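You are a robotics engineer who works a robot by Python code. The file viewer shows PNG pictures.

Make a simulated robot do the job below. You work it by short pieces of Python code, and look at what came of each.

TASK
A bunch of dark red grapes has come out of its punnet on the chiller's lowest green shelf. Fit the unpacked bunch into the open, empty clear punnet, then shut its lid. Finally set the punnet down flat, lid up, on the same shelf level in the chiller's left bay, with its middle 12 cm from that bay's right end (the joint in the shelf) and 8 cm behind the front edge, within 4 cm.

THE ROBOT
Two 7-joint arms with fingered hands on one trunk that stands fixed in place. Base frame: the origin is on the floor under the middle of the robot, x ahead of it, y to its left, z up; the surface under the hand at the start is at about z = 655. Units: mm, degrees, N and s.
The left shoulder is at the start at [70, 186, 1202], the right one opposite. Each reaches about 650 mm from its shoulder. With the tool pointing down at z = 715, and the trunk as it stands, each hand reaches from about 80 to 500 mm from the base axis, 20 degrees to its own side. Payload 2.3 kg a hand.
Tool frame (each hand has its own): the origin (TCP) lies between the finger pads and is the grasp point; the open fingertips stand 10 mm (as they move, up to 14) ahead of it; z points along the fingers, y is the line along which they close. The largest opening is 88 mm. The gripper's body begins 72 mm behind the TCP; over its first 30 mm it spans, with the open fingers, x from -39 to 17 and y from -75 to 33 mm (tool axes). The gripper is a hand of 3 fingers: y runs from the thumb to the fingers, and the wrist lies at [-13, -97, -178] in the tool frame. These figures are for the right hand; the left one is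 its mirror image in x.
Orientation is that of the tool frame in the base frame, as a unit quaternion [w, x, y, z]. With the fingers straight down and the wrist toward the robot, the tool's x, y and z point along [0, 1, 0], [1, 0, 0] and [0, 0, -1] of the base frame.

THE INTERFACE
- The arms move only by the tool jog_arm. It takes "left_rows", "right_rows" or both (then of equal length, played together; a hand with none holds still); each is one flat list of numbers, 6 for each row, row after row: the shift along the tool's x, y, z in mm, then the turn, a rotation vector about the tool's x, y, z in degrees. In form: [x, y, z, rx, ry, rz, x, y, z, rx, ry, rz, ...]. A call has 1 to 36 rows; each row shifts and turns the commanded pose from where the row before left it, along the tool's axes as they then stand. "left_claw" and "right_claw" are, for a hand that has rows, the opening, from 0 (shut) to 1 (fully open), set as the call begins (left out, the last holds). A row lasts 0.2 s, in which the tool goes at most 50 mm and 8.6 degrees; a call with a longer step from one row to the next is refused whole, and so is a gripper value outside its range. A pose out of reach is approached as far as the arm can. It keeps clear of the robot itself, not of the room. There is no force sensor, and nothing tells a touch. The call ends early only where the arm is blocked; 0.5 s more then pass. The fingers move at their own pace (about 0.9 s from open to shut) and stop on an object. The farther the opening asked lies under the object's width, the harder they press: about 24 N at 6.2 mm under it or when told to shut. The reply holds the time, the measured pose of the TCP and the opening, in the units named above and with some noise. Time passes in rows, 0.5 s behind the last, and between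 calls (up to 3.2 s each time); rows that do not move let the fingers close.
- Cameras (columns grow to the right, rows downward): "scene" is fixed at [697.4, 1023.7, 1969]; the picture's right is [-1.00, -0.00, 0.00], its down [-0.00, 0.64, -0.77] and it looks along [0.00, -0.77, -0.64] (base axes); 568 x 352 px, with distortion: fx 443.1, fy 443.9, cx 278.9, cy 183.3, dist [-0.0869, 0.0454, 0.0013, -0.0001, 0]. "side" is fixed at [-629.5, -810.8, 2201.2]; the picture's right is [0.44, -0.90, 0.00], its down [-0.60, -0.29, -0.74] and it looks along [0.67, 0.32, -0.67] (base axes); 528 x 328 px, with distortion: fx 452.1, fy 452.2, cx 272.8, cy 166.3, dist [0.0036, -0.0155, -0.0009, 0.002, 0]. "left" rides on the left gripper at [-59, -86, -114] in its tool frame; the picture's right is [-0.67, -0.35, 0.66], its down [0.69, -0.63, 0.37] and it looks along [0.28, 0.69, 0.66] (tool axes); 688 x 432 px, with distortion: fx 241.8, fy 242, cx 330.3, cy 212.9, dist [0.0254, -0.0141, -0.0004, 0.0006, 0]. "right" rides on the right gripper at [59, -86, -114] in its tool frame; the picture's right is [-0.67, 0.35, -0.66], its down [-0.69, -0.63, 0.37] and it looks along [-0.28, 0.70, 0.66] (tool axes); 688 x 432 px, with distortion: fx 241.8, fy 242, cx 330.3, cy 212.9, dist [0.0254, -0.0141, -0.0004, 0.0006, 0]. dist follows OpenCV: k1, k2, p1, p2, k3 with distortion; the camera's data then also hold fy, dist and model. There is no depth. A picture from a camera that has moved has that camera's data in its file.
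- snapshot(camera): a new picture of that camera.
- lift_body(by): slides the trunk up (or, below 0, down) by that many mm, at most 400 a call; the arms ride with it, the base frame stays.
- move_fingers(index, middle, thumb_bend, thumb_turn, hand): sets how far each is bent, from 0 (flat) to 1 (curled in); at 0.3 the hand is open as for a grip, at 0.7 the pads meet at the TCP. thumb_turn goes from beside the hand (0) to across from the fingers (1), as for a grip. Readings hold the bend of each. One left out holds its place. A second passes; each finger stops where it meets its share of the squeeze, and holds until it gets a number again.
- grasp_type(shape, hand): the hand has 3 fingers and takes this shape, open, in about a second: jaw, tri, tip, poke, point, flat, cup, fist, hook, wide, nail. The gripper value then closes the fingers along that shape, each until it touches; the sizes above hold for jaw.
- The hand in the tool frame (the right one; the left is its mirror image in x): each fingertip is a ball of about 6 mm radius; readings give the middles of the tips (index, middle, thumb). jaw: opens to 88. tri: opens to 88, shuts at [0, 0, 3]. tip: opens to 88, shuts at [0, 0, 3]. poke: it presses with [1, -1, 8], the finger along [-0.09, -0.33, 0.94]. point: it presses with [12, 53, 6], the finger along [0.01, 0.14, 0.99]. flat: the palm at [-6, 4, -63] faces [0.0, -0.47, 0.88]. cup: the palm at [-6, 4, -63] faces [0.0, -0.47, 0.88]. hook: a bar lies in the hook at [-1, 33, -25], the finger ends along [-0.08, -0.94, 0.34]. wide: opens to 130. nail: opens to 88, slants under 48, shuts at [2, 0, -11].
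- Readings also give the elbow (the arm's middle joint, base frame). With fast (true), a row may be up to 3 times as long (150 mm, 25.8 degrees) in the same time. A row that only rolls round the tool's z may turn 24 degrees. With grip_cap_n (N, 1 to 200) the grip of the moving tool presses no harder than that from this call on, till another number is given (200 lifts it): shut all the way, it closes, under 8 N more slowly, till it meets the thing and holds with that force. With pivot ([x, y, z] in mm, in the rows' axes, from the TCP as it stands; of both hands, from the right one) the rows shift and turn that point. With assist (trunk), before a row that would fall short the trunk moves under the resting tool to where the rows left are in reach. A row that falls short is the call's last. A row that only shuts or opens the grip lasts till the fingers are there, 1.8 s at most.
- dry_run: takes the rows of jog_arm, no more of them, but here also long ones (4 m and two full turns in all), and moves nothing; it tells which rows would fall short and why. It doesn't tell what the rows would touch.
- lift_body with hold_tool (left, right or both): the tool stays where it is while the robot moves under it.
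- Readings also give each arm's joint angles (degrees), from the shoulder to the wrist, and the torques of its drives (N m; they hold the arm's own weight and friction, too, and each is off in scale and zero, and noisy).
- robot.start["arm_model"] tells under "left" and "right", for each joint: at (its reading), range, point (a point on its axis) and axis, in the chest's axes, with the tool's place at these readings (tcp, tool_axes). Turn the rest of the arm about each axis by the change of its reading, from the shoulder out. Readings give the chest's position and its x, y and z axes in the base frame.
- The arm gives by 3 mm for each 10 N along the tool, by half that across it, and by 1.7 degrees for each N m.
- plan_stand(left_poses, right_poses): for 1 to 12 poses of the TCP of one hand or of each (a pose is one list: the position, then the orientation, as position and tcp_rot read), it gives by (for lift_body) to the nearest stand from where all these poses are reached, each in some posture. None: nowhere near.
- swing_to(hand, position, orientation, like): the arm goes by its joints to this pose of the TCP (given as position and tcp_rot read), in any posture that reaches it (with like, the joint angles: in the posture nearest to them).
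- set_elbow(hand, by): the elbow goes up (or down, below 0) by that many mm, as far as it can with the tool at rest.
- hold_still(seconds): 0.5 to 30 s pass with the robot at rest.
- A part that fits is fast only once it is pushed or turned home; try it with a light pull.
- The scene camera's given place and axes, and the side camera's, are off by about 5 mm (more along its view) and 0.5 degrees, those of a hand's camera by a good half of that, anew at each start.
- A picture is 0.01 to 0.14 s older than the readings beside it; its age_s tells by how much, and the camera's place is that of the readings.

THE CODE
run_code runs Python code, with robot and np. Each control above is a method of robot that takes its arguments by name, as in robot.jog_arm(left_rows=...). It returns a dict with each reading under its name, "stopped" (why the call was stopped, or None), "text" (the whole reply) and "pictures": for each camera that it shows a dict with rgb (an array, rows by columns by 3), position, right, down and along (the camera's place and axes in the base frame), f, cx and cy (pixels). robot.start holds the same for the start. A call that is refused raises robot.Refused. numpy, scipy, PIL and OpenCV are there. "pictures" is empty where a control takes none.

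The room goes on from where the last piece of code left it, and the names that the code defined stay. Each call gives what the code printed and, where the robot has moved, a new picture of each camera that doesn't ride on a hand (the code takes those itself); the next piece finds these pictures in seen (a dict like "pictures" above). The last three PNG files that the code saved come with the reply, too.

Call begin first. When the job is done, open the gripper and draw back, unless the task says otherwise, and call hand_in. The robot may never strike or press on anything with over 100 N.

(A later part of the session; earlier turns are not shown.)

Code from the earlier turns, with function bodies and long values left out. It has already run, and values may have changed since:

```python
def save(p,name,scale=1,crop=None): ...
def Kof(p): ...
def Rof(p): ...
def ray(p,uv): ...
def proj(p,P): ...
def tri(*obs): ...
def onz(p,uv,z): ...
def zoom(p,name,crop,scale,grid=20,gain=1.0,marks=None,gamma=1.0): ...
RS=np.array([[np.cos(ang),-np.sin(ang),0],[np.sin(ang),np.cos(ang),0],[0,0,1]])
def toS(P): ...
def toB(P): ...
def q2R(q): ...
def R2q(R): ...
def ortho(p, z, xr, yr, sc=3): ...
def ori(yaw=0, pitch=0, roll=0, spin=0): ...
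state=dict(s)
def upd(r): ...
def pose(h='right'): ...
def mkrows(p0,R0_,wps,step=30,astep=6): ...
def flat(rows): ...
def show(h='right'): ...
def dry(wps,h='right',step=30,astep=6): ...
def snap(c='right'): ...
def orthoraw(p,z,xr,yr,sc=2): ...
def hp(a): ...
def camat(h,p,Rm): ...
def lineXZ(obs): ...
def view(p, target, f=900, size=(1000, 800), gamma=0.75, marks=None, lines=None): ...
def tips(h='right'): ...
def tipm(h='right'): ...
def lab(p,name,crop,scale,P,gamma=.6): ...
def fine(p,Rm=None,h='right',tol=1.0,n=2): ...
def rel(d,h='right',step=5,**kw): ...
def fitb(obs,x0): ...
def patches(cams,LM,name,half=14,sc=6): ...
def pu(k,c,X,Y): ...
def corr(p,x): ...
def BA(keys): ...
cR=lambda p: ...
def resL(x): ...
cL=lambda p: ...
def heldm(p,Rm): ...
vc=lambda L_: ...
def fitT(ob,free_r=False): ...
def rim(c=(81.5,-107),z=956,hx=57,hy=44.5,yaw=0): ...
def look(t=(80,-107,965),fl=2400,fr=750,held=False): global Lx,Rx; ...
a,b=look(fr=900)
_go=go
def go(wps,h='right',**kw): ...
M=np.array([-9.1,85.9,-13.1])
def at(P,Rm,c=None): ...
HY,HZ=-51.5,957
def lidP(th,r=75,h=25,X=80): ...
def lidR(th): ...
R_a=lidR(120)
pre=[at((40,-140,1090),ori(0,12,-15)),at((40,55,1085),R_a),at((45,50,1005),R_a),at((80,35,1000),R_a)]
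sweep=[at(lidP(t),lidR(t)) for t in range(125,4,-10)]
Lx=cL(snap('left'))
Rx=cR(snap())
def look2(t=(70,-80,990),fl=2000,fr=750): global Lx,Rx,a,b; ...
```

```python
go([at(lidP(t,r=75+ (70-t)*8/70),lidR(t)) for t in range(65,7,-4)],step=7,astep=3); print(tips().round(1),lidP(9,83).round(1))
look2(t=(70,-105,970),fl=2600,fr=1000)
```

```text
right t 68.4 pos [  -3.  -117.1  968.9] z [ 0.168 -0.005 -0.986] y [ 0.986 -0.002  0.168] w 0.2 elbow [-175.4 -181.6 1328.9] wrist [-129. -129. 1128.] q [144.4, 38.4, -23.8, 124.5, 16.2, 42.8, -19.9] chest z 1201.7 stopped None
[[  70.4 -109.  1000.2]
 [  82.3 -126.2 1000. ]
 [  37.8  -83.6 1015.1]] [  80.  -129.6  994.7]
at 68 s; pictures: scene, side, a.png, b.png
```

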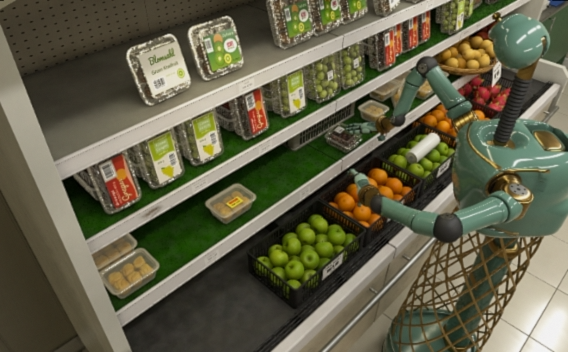

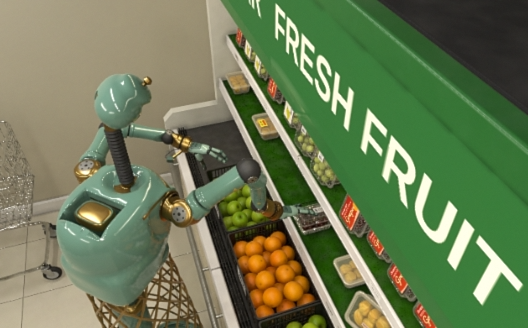

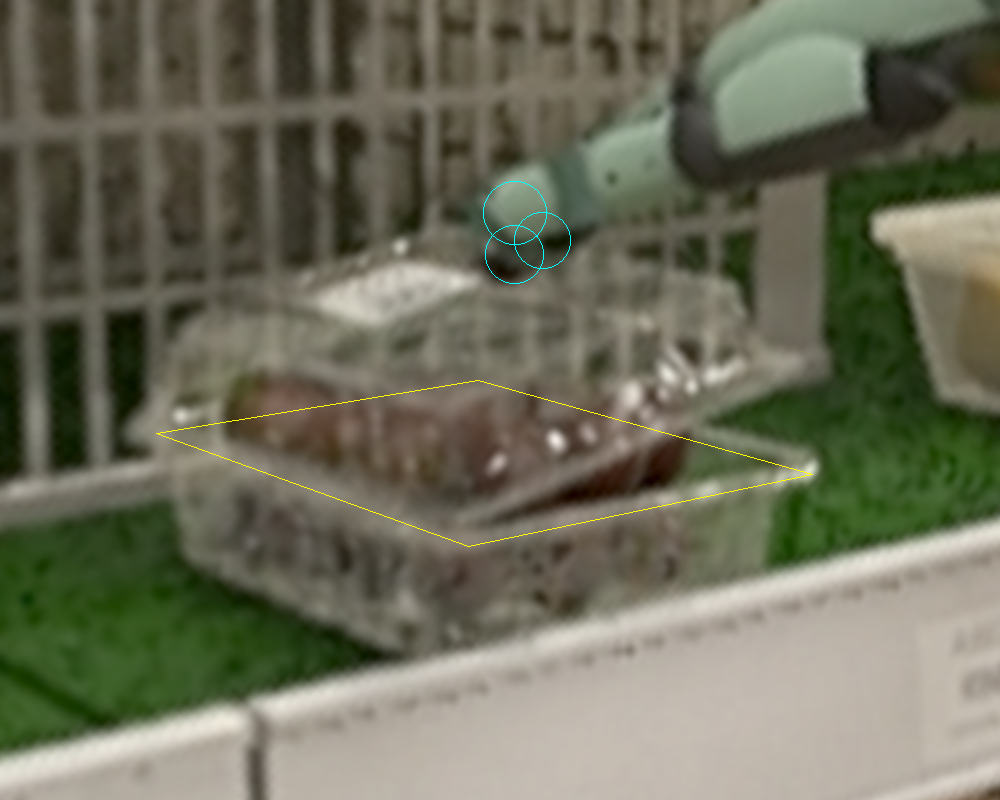

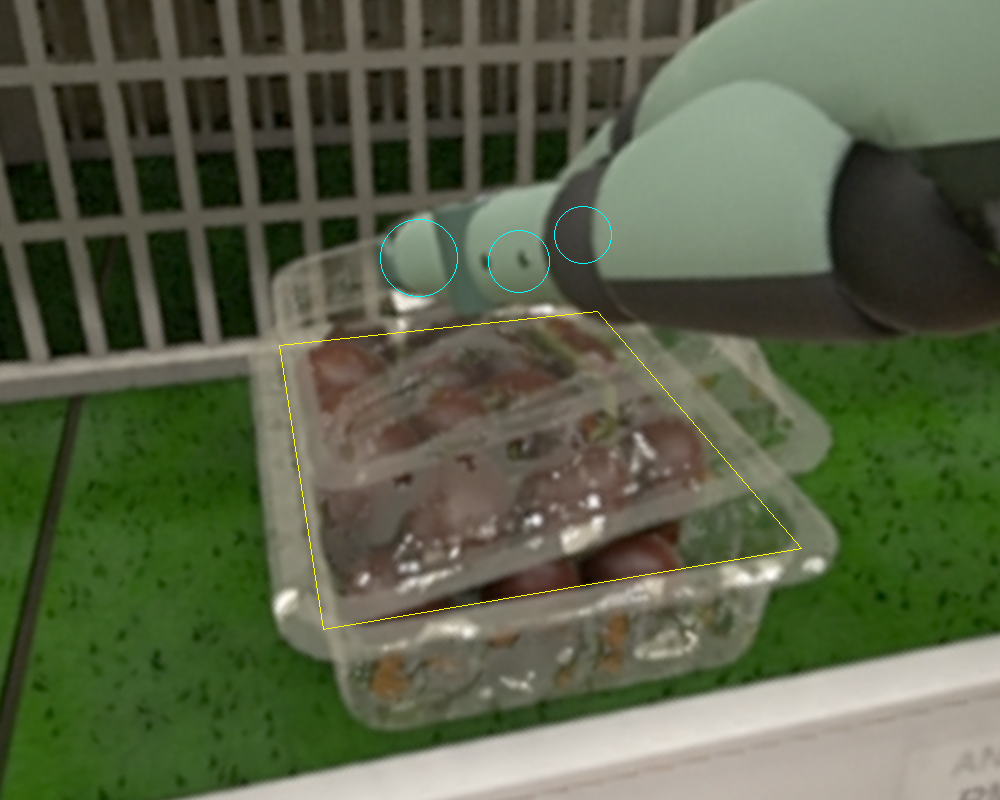

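```python
def rep(): print('tips',tips()[:2].round(1).tolist(),'bend',state['right_bend'],'tq',state['right_joint torques'],'tcp z',state['right_position'][2])
rep()
for d in [(0,-7,-9),(0,-2,-6),(0,0,-3)]:
    rel(d,step=3,quiet=True); rep()
look2(t=(70,-105,970),fl=2600,fr=1000)
```

```text
tips [[70.4, -109.0, 1000.2], [82.3, -126.2, 1000.0]] bend [0.01, 0.0, 0.32, 0.0] tq [3.73, -3.41, 0.76, -0.79, -0.05, 0.42, 0.04] tcp z 968.9
tips [[71.1, -117.9, 989.5], [83.1, -135.1, 989.3]] bend [0.01, 0.0, 0.32, 0.0] tq [4.12, -3.3, 0.64, -0.67, -0.14, 0.55, 0.08] tcp z 958.2
tips [[70.5, -118.1, 984.5], [82.9, -137.4, 985.9]] bend [0.0, 0.0, 0.32, 0.0] tq [2.78, -2.22, 0.52, -0.89, 0.07, 0.2, 0.06] tcp z 953.6
tips [[72.4, -118.6, 986.9], [83.6, -136.5, 986.3]] bend [0.0, 0.0, 0.32, 0.0] tq [2.41, -2.49, 0.6, -0.64, 0.25, 0.01, 0.05] tcp z 952.1
at 71 s; pictures: scene, side, a.png, b.png
```

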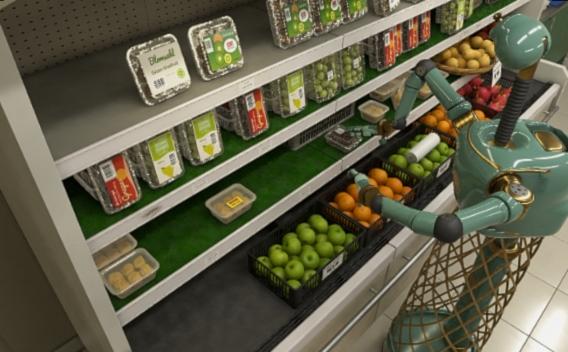

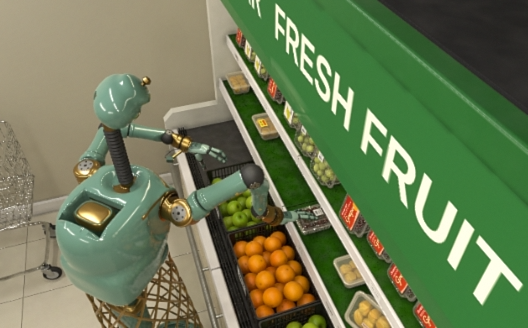

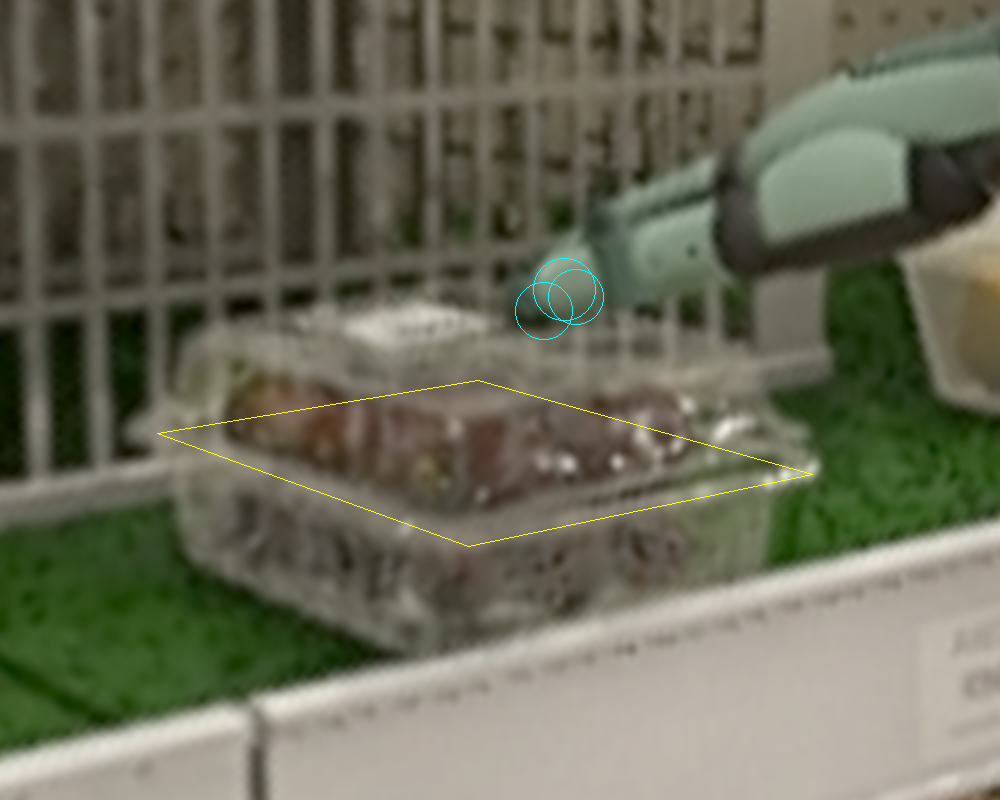

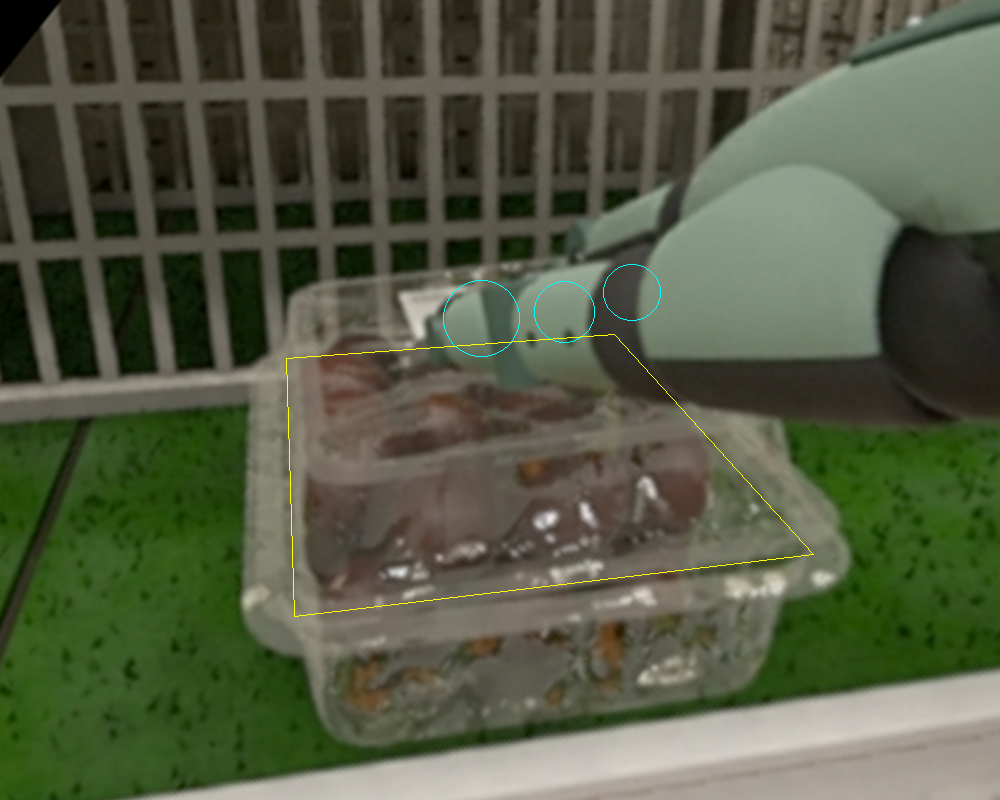

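```python
for i in range(3):
    rel((0,0,-3),step=3,quiet=True); rep()
look2(t=(70,-105,970),fl=2600,fr=1000)
```

```text
tips [[72.6, -117.4, 984.0], [82.7, -136.1, 984.5]] bend [0.0, 0.0, 0.32, 0.0] tq [1.75, -1.41, 0.31, 0.63, 0.17, -0.45, 0.05] tcp z 948.8
tips [[73.3, -118.5, 985.2], [82.6, -136.1, 984.9]] bend [0.0, 0.0, 0.32, 0.0] tq [1.0, -1.35, 0.21, 1.22, 0.36, -0.92, 0.06] tcp z 948.5
tips [[71.1, -116.5, 982.5], [83.7, -134.8, 982.4]] bend [0.0, 0.0, 0.32, 0.0] tq [-0.09, -0.41, 0.27, 1.71, 0.44, -1.61, -0.02] tcp z 945.4
at 73 s; pictures: scene, side, a.png, b.png
```

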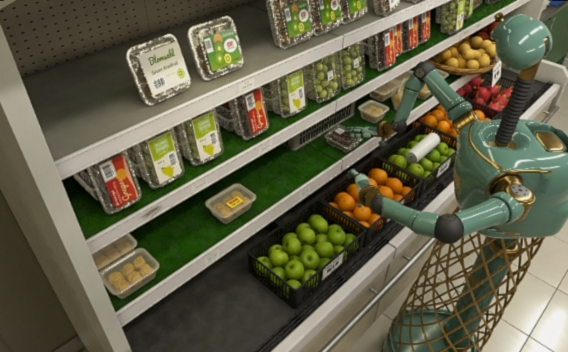

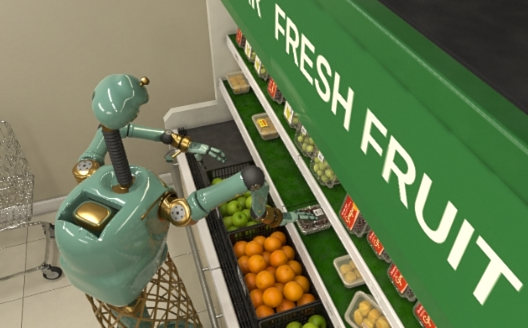

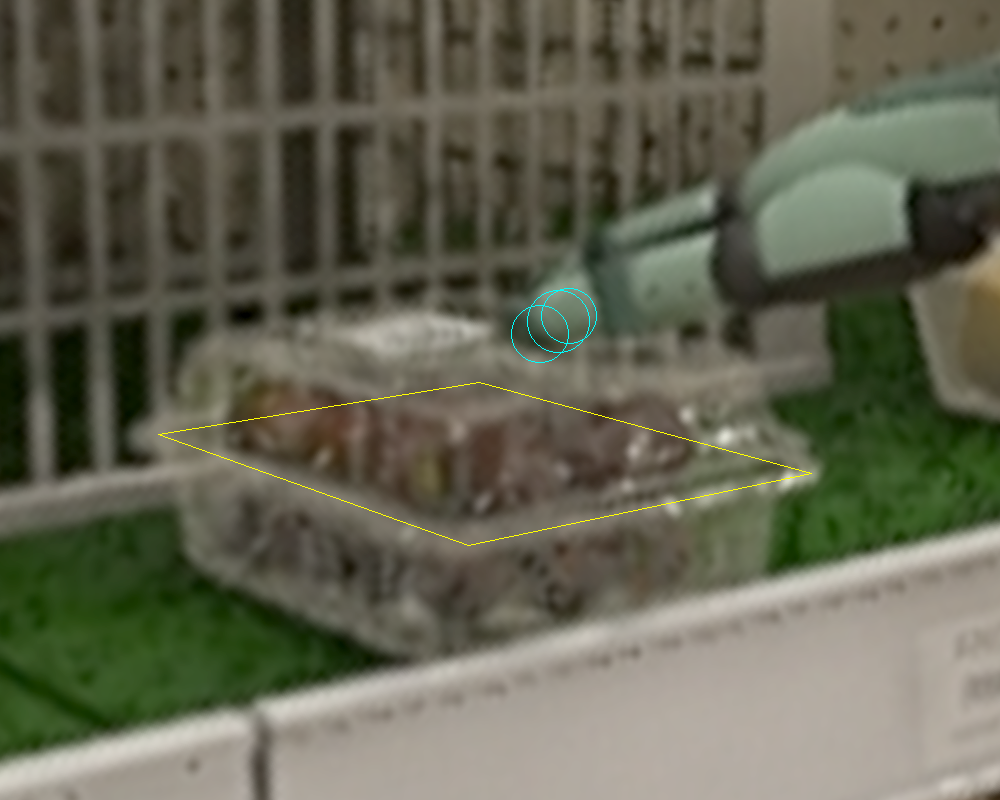

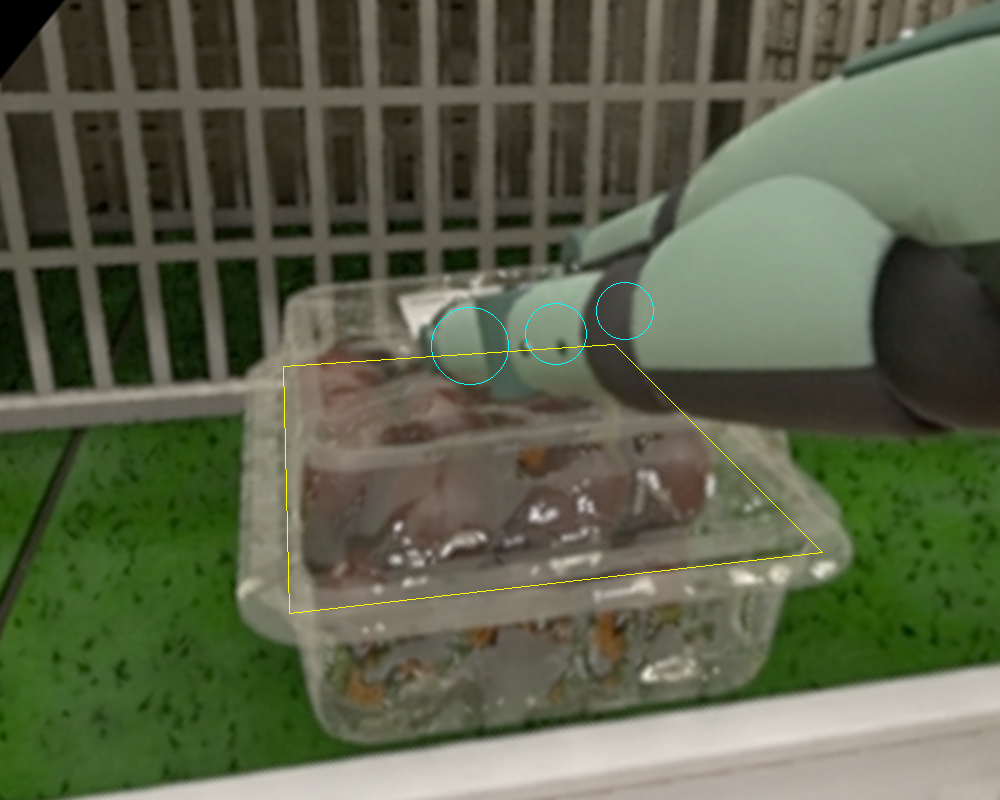

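```python
view(Rx,(20,-110,958),f=1500,size=(1300,800),gamma=.8).save('a.png')
view(Lx,(50,-110,958),f=4000,size=(1300,800),gamma=.8).save('b.png')
print(toS(Rx['position']))
```

```text
[-109.6  -67.4 1043.1]
at 73 s; pictures: a.png, b.png
```

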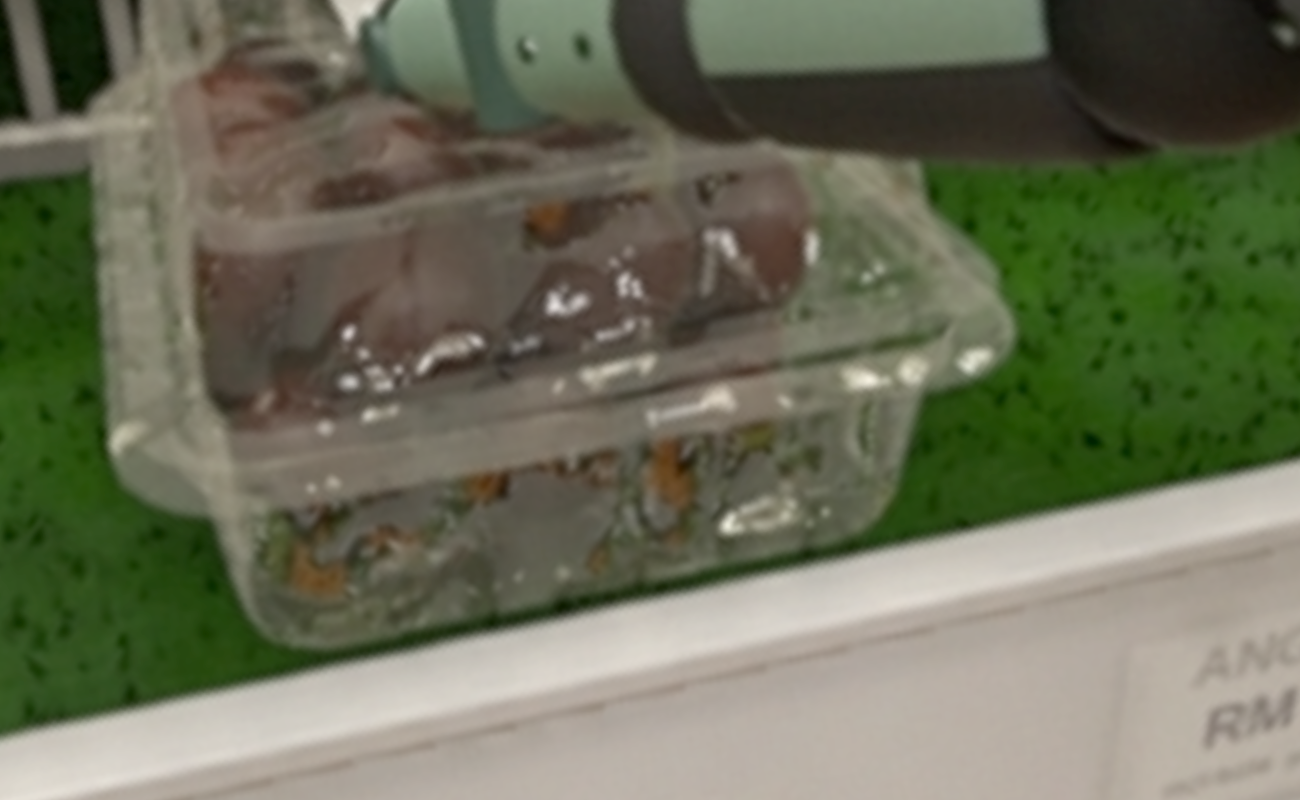

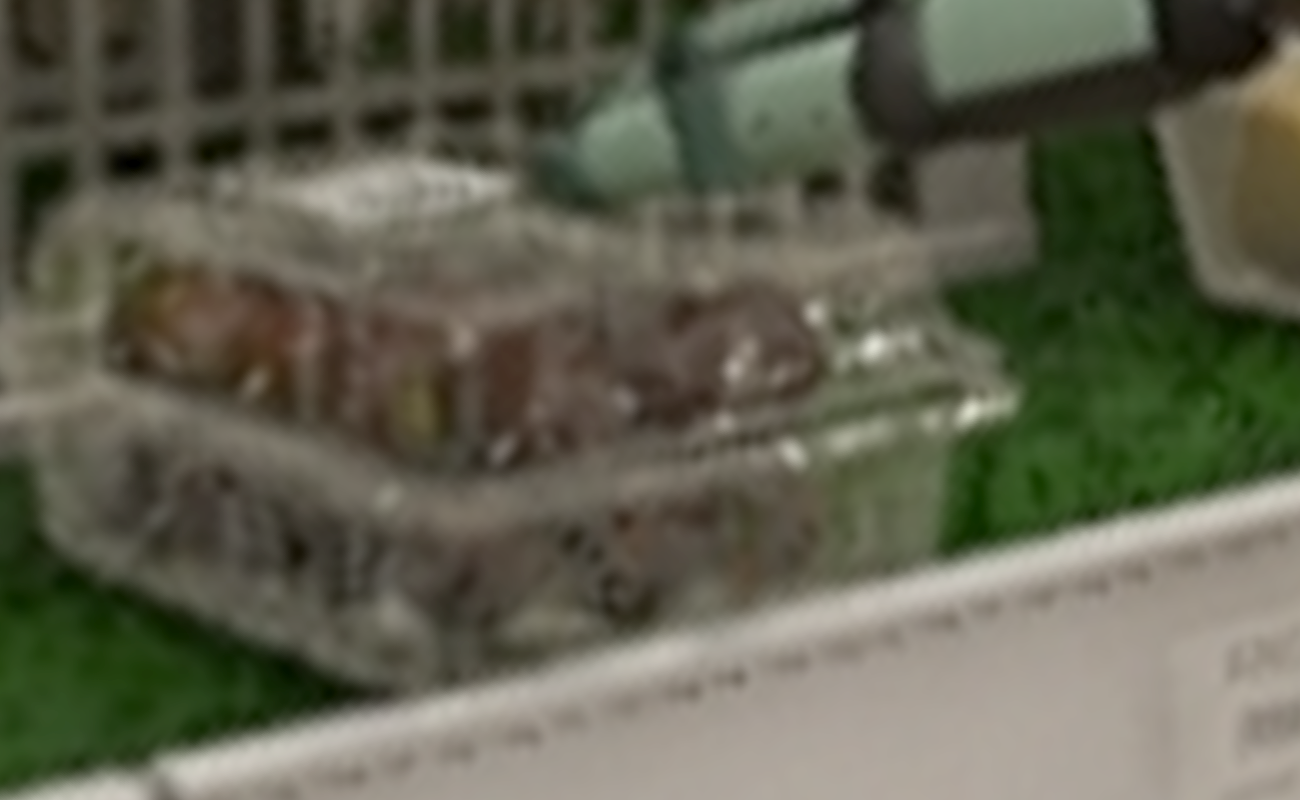

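```python
Rp10=Rx;Lp10=Lx
rel((0,0,24),step=4,quiet=True); rep()
Lx=cL(snap('left')); Rx=cR(snap())
view(Rx,(20,-110,958),f=1500,size=(1300,800),gamma=.8).save('a.png')
view(Lx,(50,-110,958),f=4000,size=(1300,800),gamma=.8,marks=tipm()).save('b.png')
```

```text
tips [[74.7, -117.4, 998.5], [77.5, -136.7, 987.1]] bend [0.0, 0.06, 0.32, 0.01] tq [3.49, -3.16, 0.9, -0.88, -0.03, 0.35, 0.04] tcp z 965.0
at 75 s; pictures: scene, side, a.png, b.png
```

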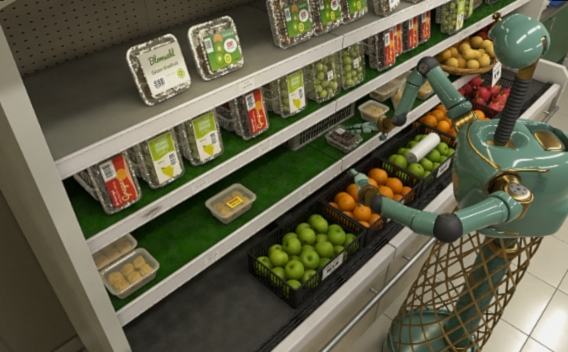

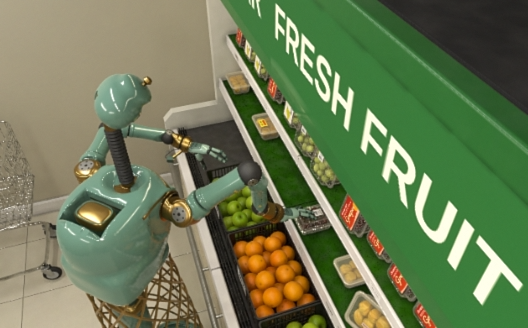

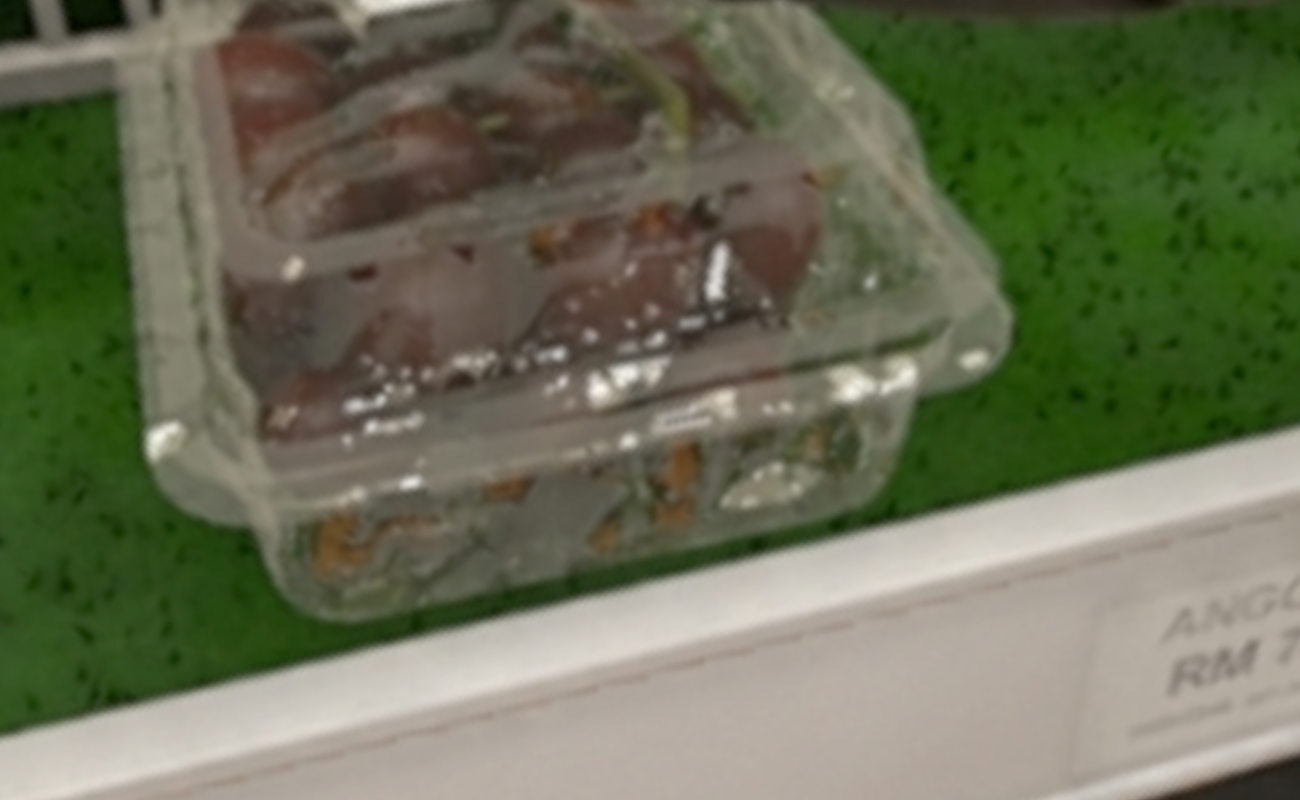

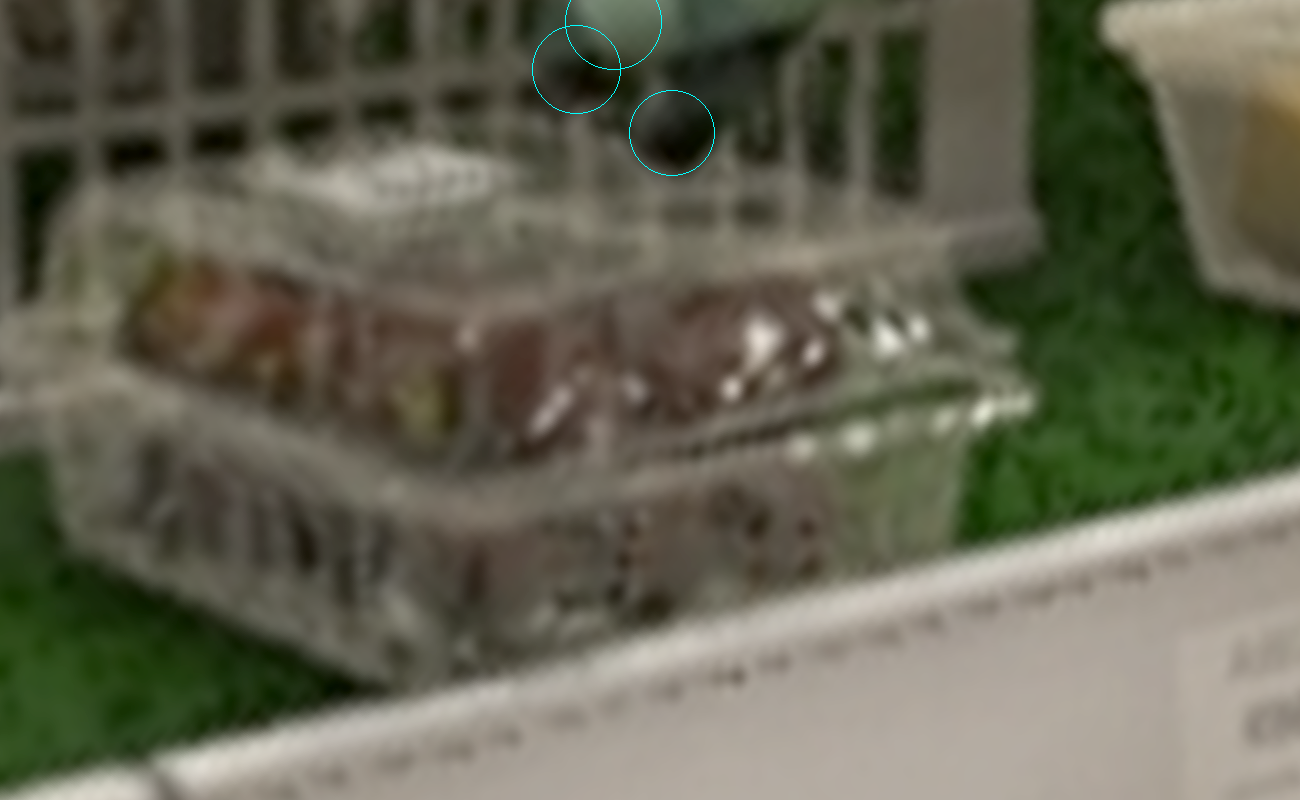

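```python
rel((0,0,25),step=8,quiet=True)
p,Rm=pose(); go([(p+[-45,-20,15],None)],step=15)
r=upd(robot.grasp_type(shape='fist',hand='right'))
RV=ori(5,0,-50); pv=np.array((-40,-215,952.))
print(toS(camat('right',pv,RV)['position']), proj(camat('right',pv,RV),toB([[17,-52,957],[17,-160,957],[80,-80,976]])))
dry([((-45,-200,1000),RV),(pv,RV)])
go([((-45,-200,1000),RV),(pv,RV)],step=15,astep=5)
Rv=cR(snap()); save(Rv,'a.png',2); view(Rv,(40,-107,962),f=1500,size=(1300,800),gamma=.8).save('b.png')
```

```text
right t 77.7 pos [ -47.9 -149.3 1003. ] z [ 0.172 -0.002 -0.985] y [ 0.985 -0.001  0.172] w 0.1 elbow [-213.7 -199.8 1368.7] wrist [-174. -162. 1162.] q [160.1, 33.0, -38.6, 140.4, 7.5, 44.5, -15.3] chest z 1203.5 stopped None
[-136.6  -97.7  980.1] [[ 423.38800494 -123.48077944]
 [ 368.19618294  144.53304438]
 [ 445.9844341    -6.7541801 ]]
every row is in reach
right fingertips at the last pose, as now bent (base frame): [[284.0, -422.0, 981.0], [277.0, -429.0, 988.0], [292.0, -448.0, 951.0]]
right t 82.1 pos [ -39.9 -213.2  951.3] z [ 0.066 -0.76  -0.647] y [ 0.996  0.089 -0.003] w 0.1 elbow [-211.1   -2.1 1255.9] wrist [-147.  -95. 1077.] q [108.6, -3.9, -33.5, 121.5, 52.0, 32.5, -31.9] chest z 1201.7 stopped None
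at 82 s; pictures: scene, side, a.png, b.png
```

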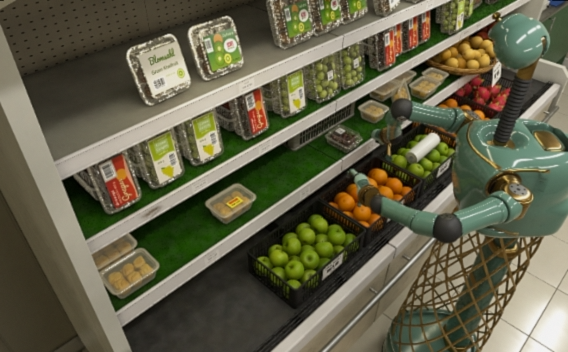

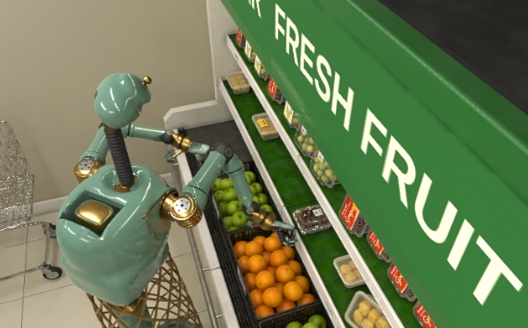

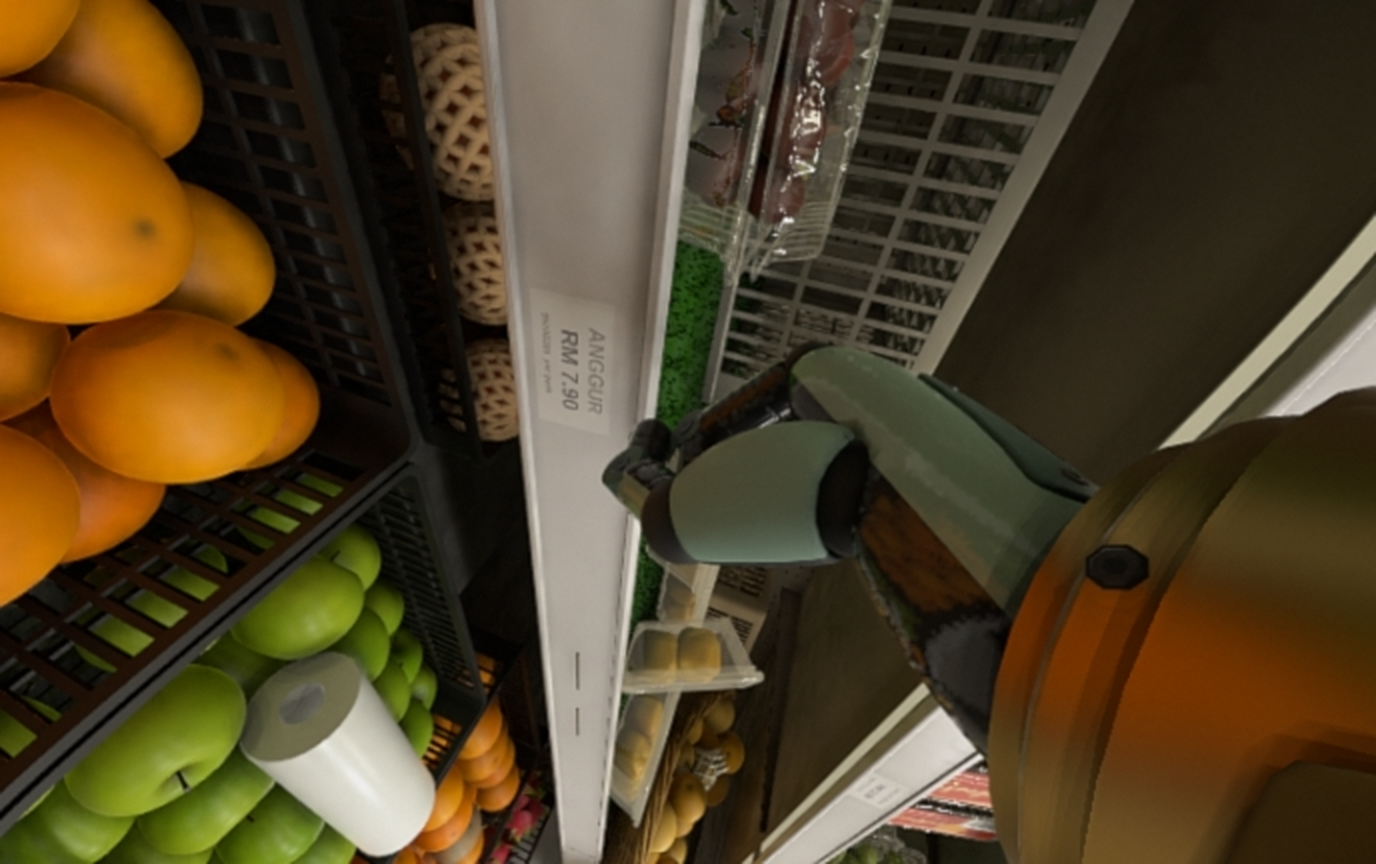

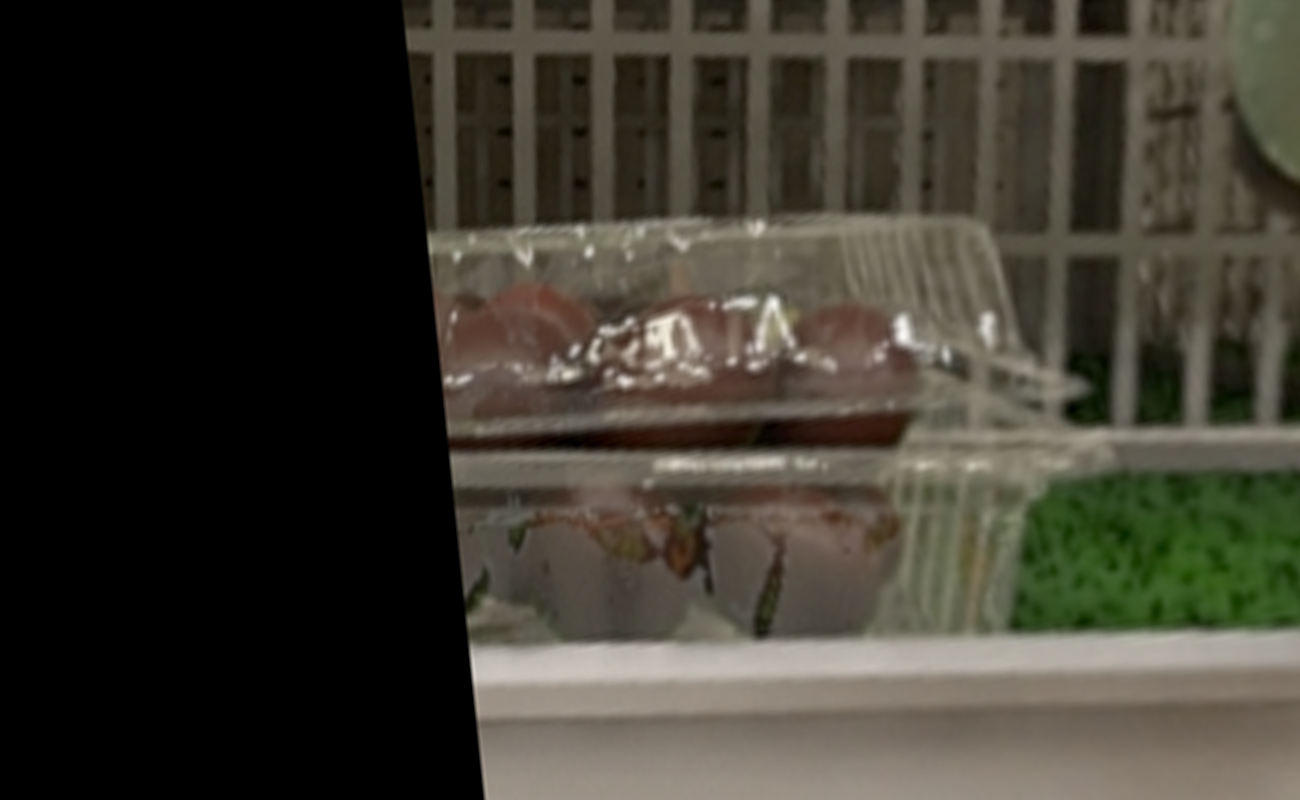

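```python
def onX(p,uv,X):
    o,d=ray(p,uv); o=toS(o); d=d@RS; return (o+d*(X-o[0])/d[0]).round(1)
vv=view(Rv,(40,-107,962),f=1500,size=(1300,800)).cam
for n,uv,X in [('base corner',(1113,455),25),('lid corner',(1088,387),25),('lid top right',(980,222),32),('berry',(533,284),100)]: print(n,onX(vv,uv,X))
RP=ori(0,12,0); PK=np.array([1,-1,8.])
go([((-40,-200,1010),ori(0,5,-30)),((0,-150,1020),RP)],step=15,astep=5)
r=upd(robot.grasp_type(shape='poke',hand='right')); print(state['right_fingertips'],state['right_bend'])
r=upd(robot.jog_arm(right_rows=[0]*6,grip_cap_n=200)); print(state['right_fingertips'],state['right_bend'])
go([at((78,-139,997),RP,PK)],step=12); fine(at((78,-139,990),RP,PK)[0],RP); show(); rep()
look2(t=(60,-105,1000),fl=1600,fr=900)
```

```text
base corner [  25.  -157.4  957.3]
lid corner [  25.  -154.3  964.9]
lid top right [  32.  -143.8  982.9]
berry [100.  -93.4 972.8]
right t 85.1 pos [   1.9 -149.5 1021.7] z [ 0.212 -0.004 -0.977] y [ 0.977 -0.003  0.212] w 0.1 elbow [-215.3 -197.7 1372.8] wrist [-131. -162. 1175.] q [160.5, 32.2, -38.0, 129.0, 10.1, 34.9, -17.8] chest z 1203.3 stopped None
[[1.4, 5.2, 3.7], [-8.7, -3.4, -34.3], [8.9, 0.2, -31.8]] [0.65, 0.89, 1.0, 0.93]
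[[1.3, 0.8, 1.6], [-7.7, -3.6, -40.1], [6.4, -2.0, -33.6]] [0.71, 0.93, 1.0, 1.0]
right t 89.4 pos [  74.9 -141.  1006.3] z [ 0.211 -0.005 -0.978] y [ 0.978 -0.003  0.211] w 0.1 elbow [-179.2 -179.5 1334.9] wrist [ -58. -153. 1160.] q [145.2, 36.3, -30.0, 104.1, 13.6, 22.5, -18.5] chest z 1202.8 stopped None
right t 90.7 pos [  76.9 -140.6  997.1] z [ 0.214  0.002 -0.977] y [ 0.977 -0.003  0.214] w 0.1 elbow [-177.5 -180.9 1329.6] wrist [ -56. -154. 1150.] q [143.6, 38.3, -28.7, 103.3, 12.6, 24.0, -18.3] chest z 1202.0 stopped None
tips [[78.0, -139.3, 995.7], [64.8, -148.4, 1035.5]] bend [0.71, 0.93, 1.0, 1.0] tq [4.59, -3.27, 0.38, -1.33, -0.1, 0.38, 0.01] tcp z 997.1
at 91 s; pictures: scene, side, a.png, b.png
```

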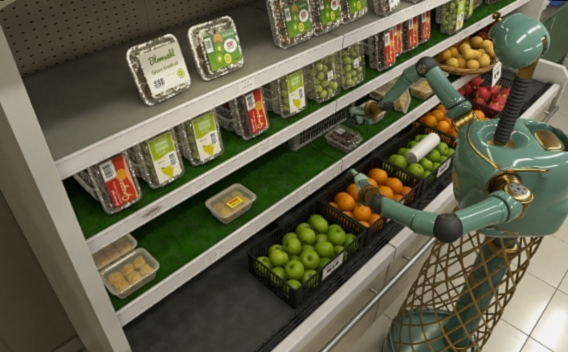

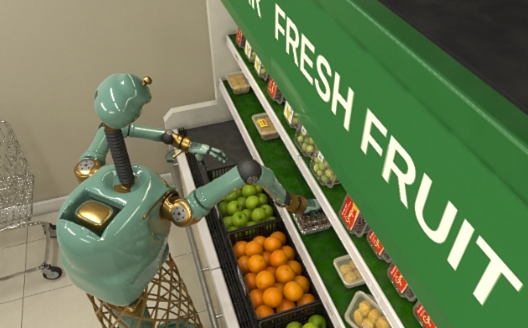

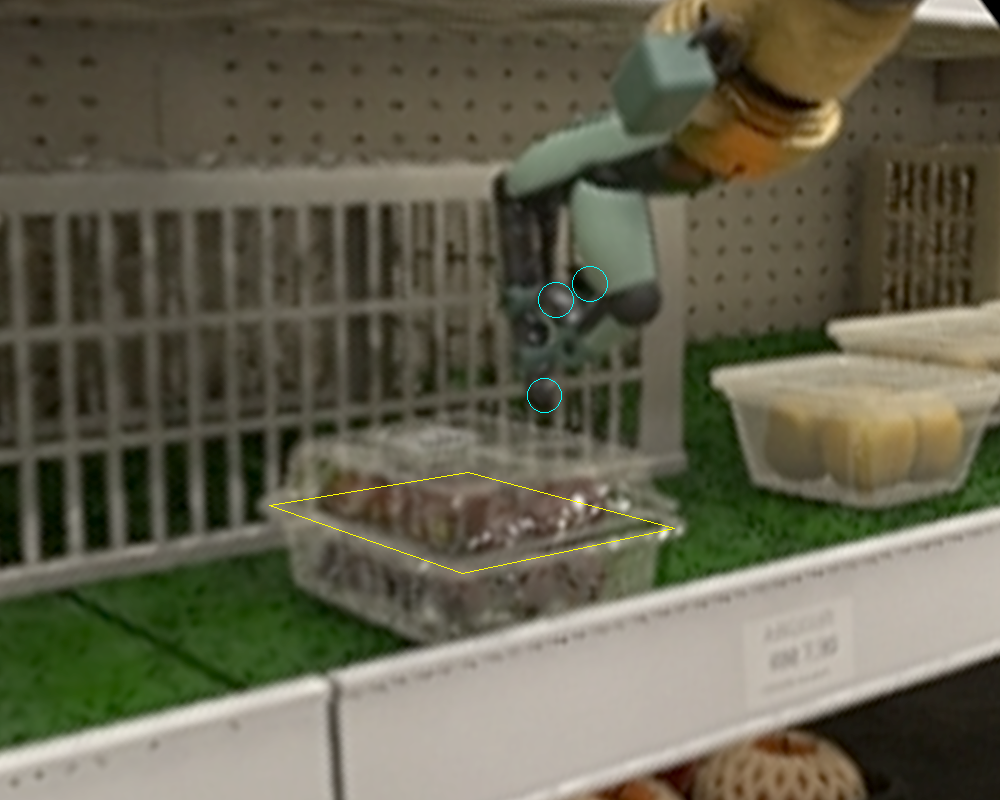

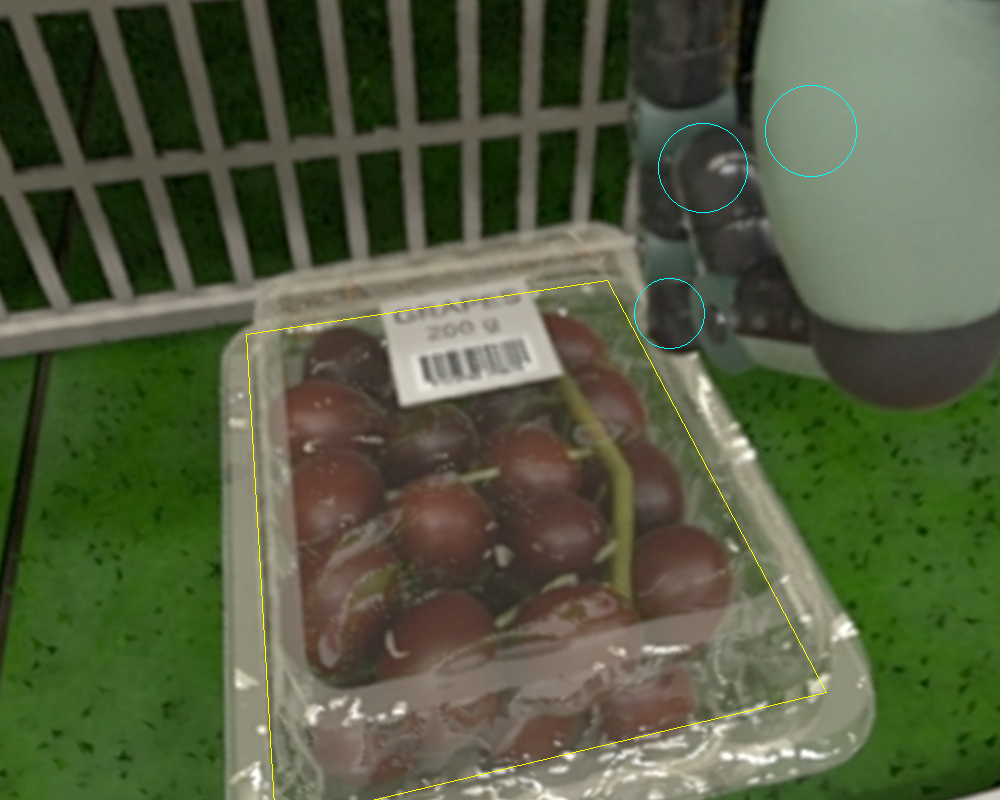

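```python
rel((1,4.5,-5),step=3,quiet=True); rep()
log=[]
for i in range(10):
    rel((0,0,-2),step=2,quiet=True)
    F=(0.38-state['right_joint torques'][5])/0.134
    print(i,'tip',tips()[0].round(1),'F~',round(F,1),state['right_joint torques'],state['right_bend'][0])
    if F>16: break
look2(t=(50,-105,965),fl=3500,fr=1100)
```

```text
tips [[79.3, -134.1, 992.0], [66.1, -143.1, 1031.8]] bend [0.71, 0.93, 1.0, 1.0] tq [4.63, -3.64, 0.58, -1.5, -0.08, 0.5, 0.03] tcp z 993.4
0 tip [  78.6 -133.4  987.8] F~ -1.0 [4.67, -3.02, 0.45, -1.71, -0.1, 0.52, 0.01] 0.71
1 tip [  79.4 -133.6  987.4] F~ -0.6 [4.09, -3.35, 0.76, -1.17, 0.04, 0.46, 0.06] 0.71
2 tip [  79.2 -132.6  985.1] F~ 3.1 [2.75, -2.59, 0.77, -1.04, 0.09, -0.04, -0.01] 0.71
3 tip [  78.5 -131.9  985.6] F~ 5.9 [1.83, -1.6, 0.45, -0.32, 0.15, -0.41, -0.05] 0.71
4 tip [  78.3 -131.9  985.3] F~ 9.5 [1.47, -0.62, -0.03, 1.41, -0.02, -0.89, -0.1] 0.71
5 tip [  78.  -133.   982.4] F~ 10.4 [1.59, -1.75, 0.4, 1.32, 0.07, -1.01, -0.06] 0.72
6 tip [  78.6 -134.3  983.9] F~ 18.3 [-0.32, -0.12, 0.38, 3.69, 0.0, -2.07, -0.1] 0.72
at 96 s; pictures: scene, side, a.png, b.png
```

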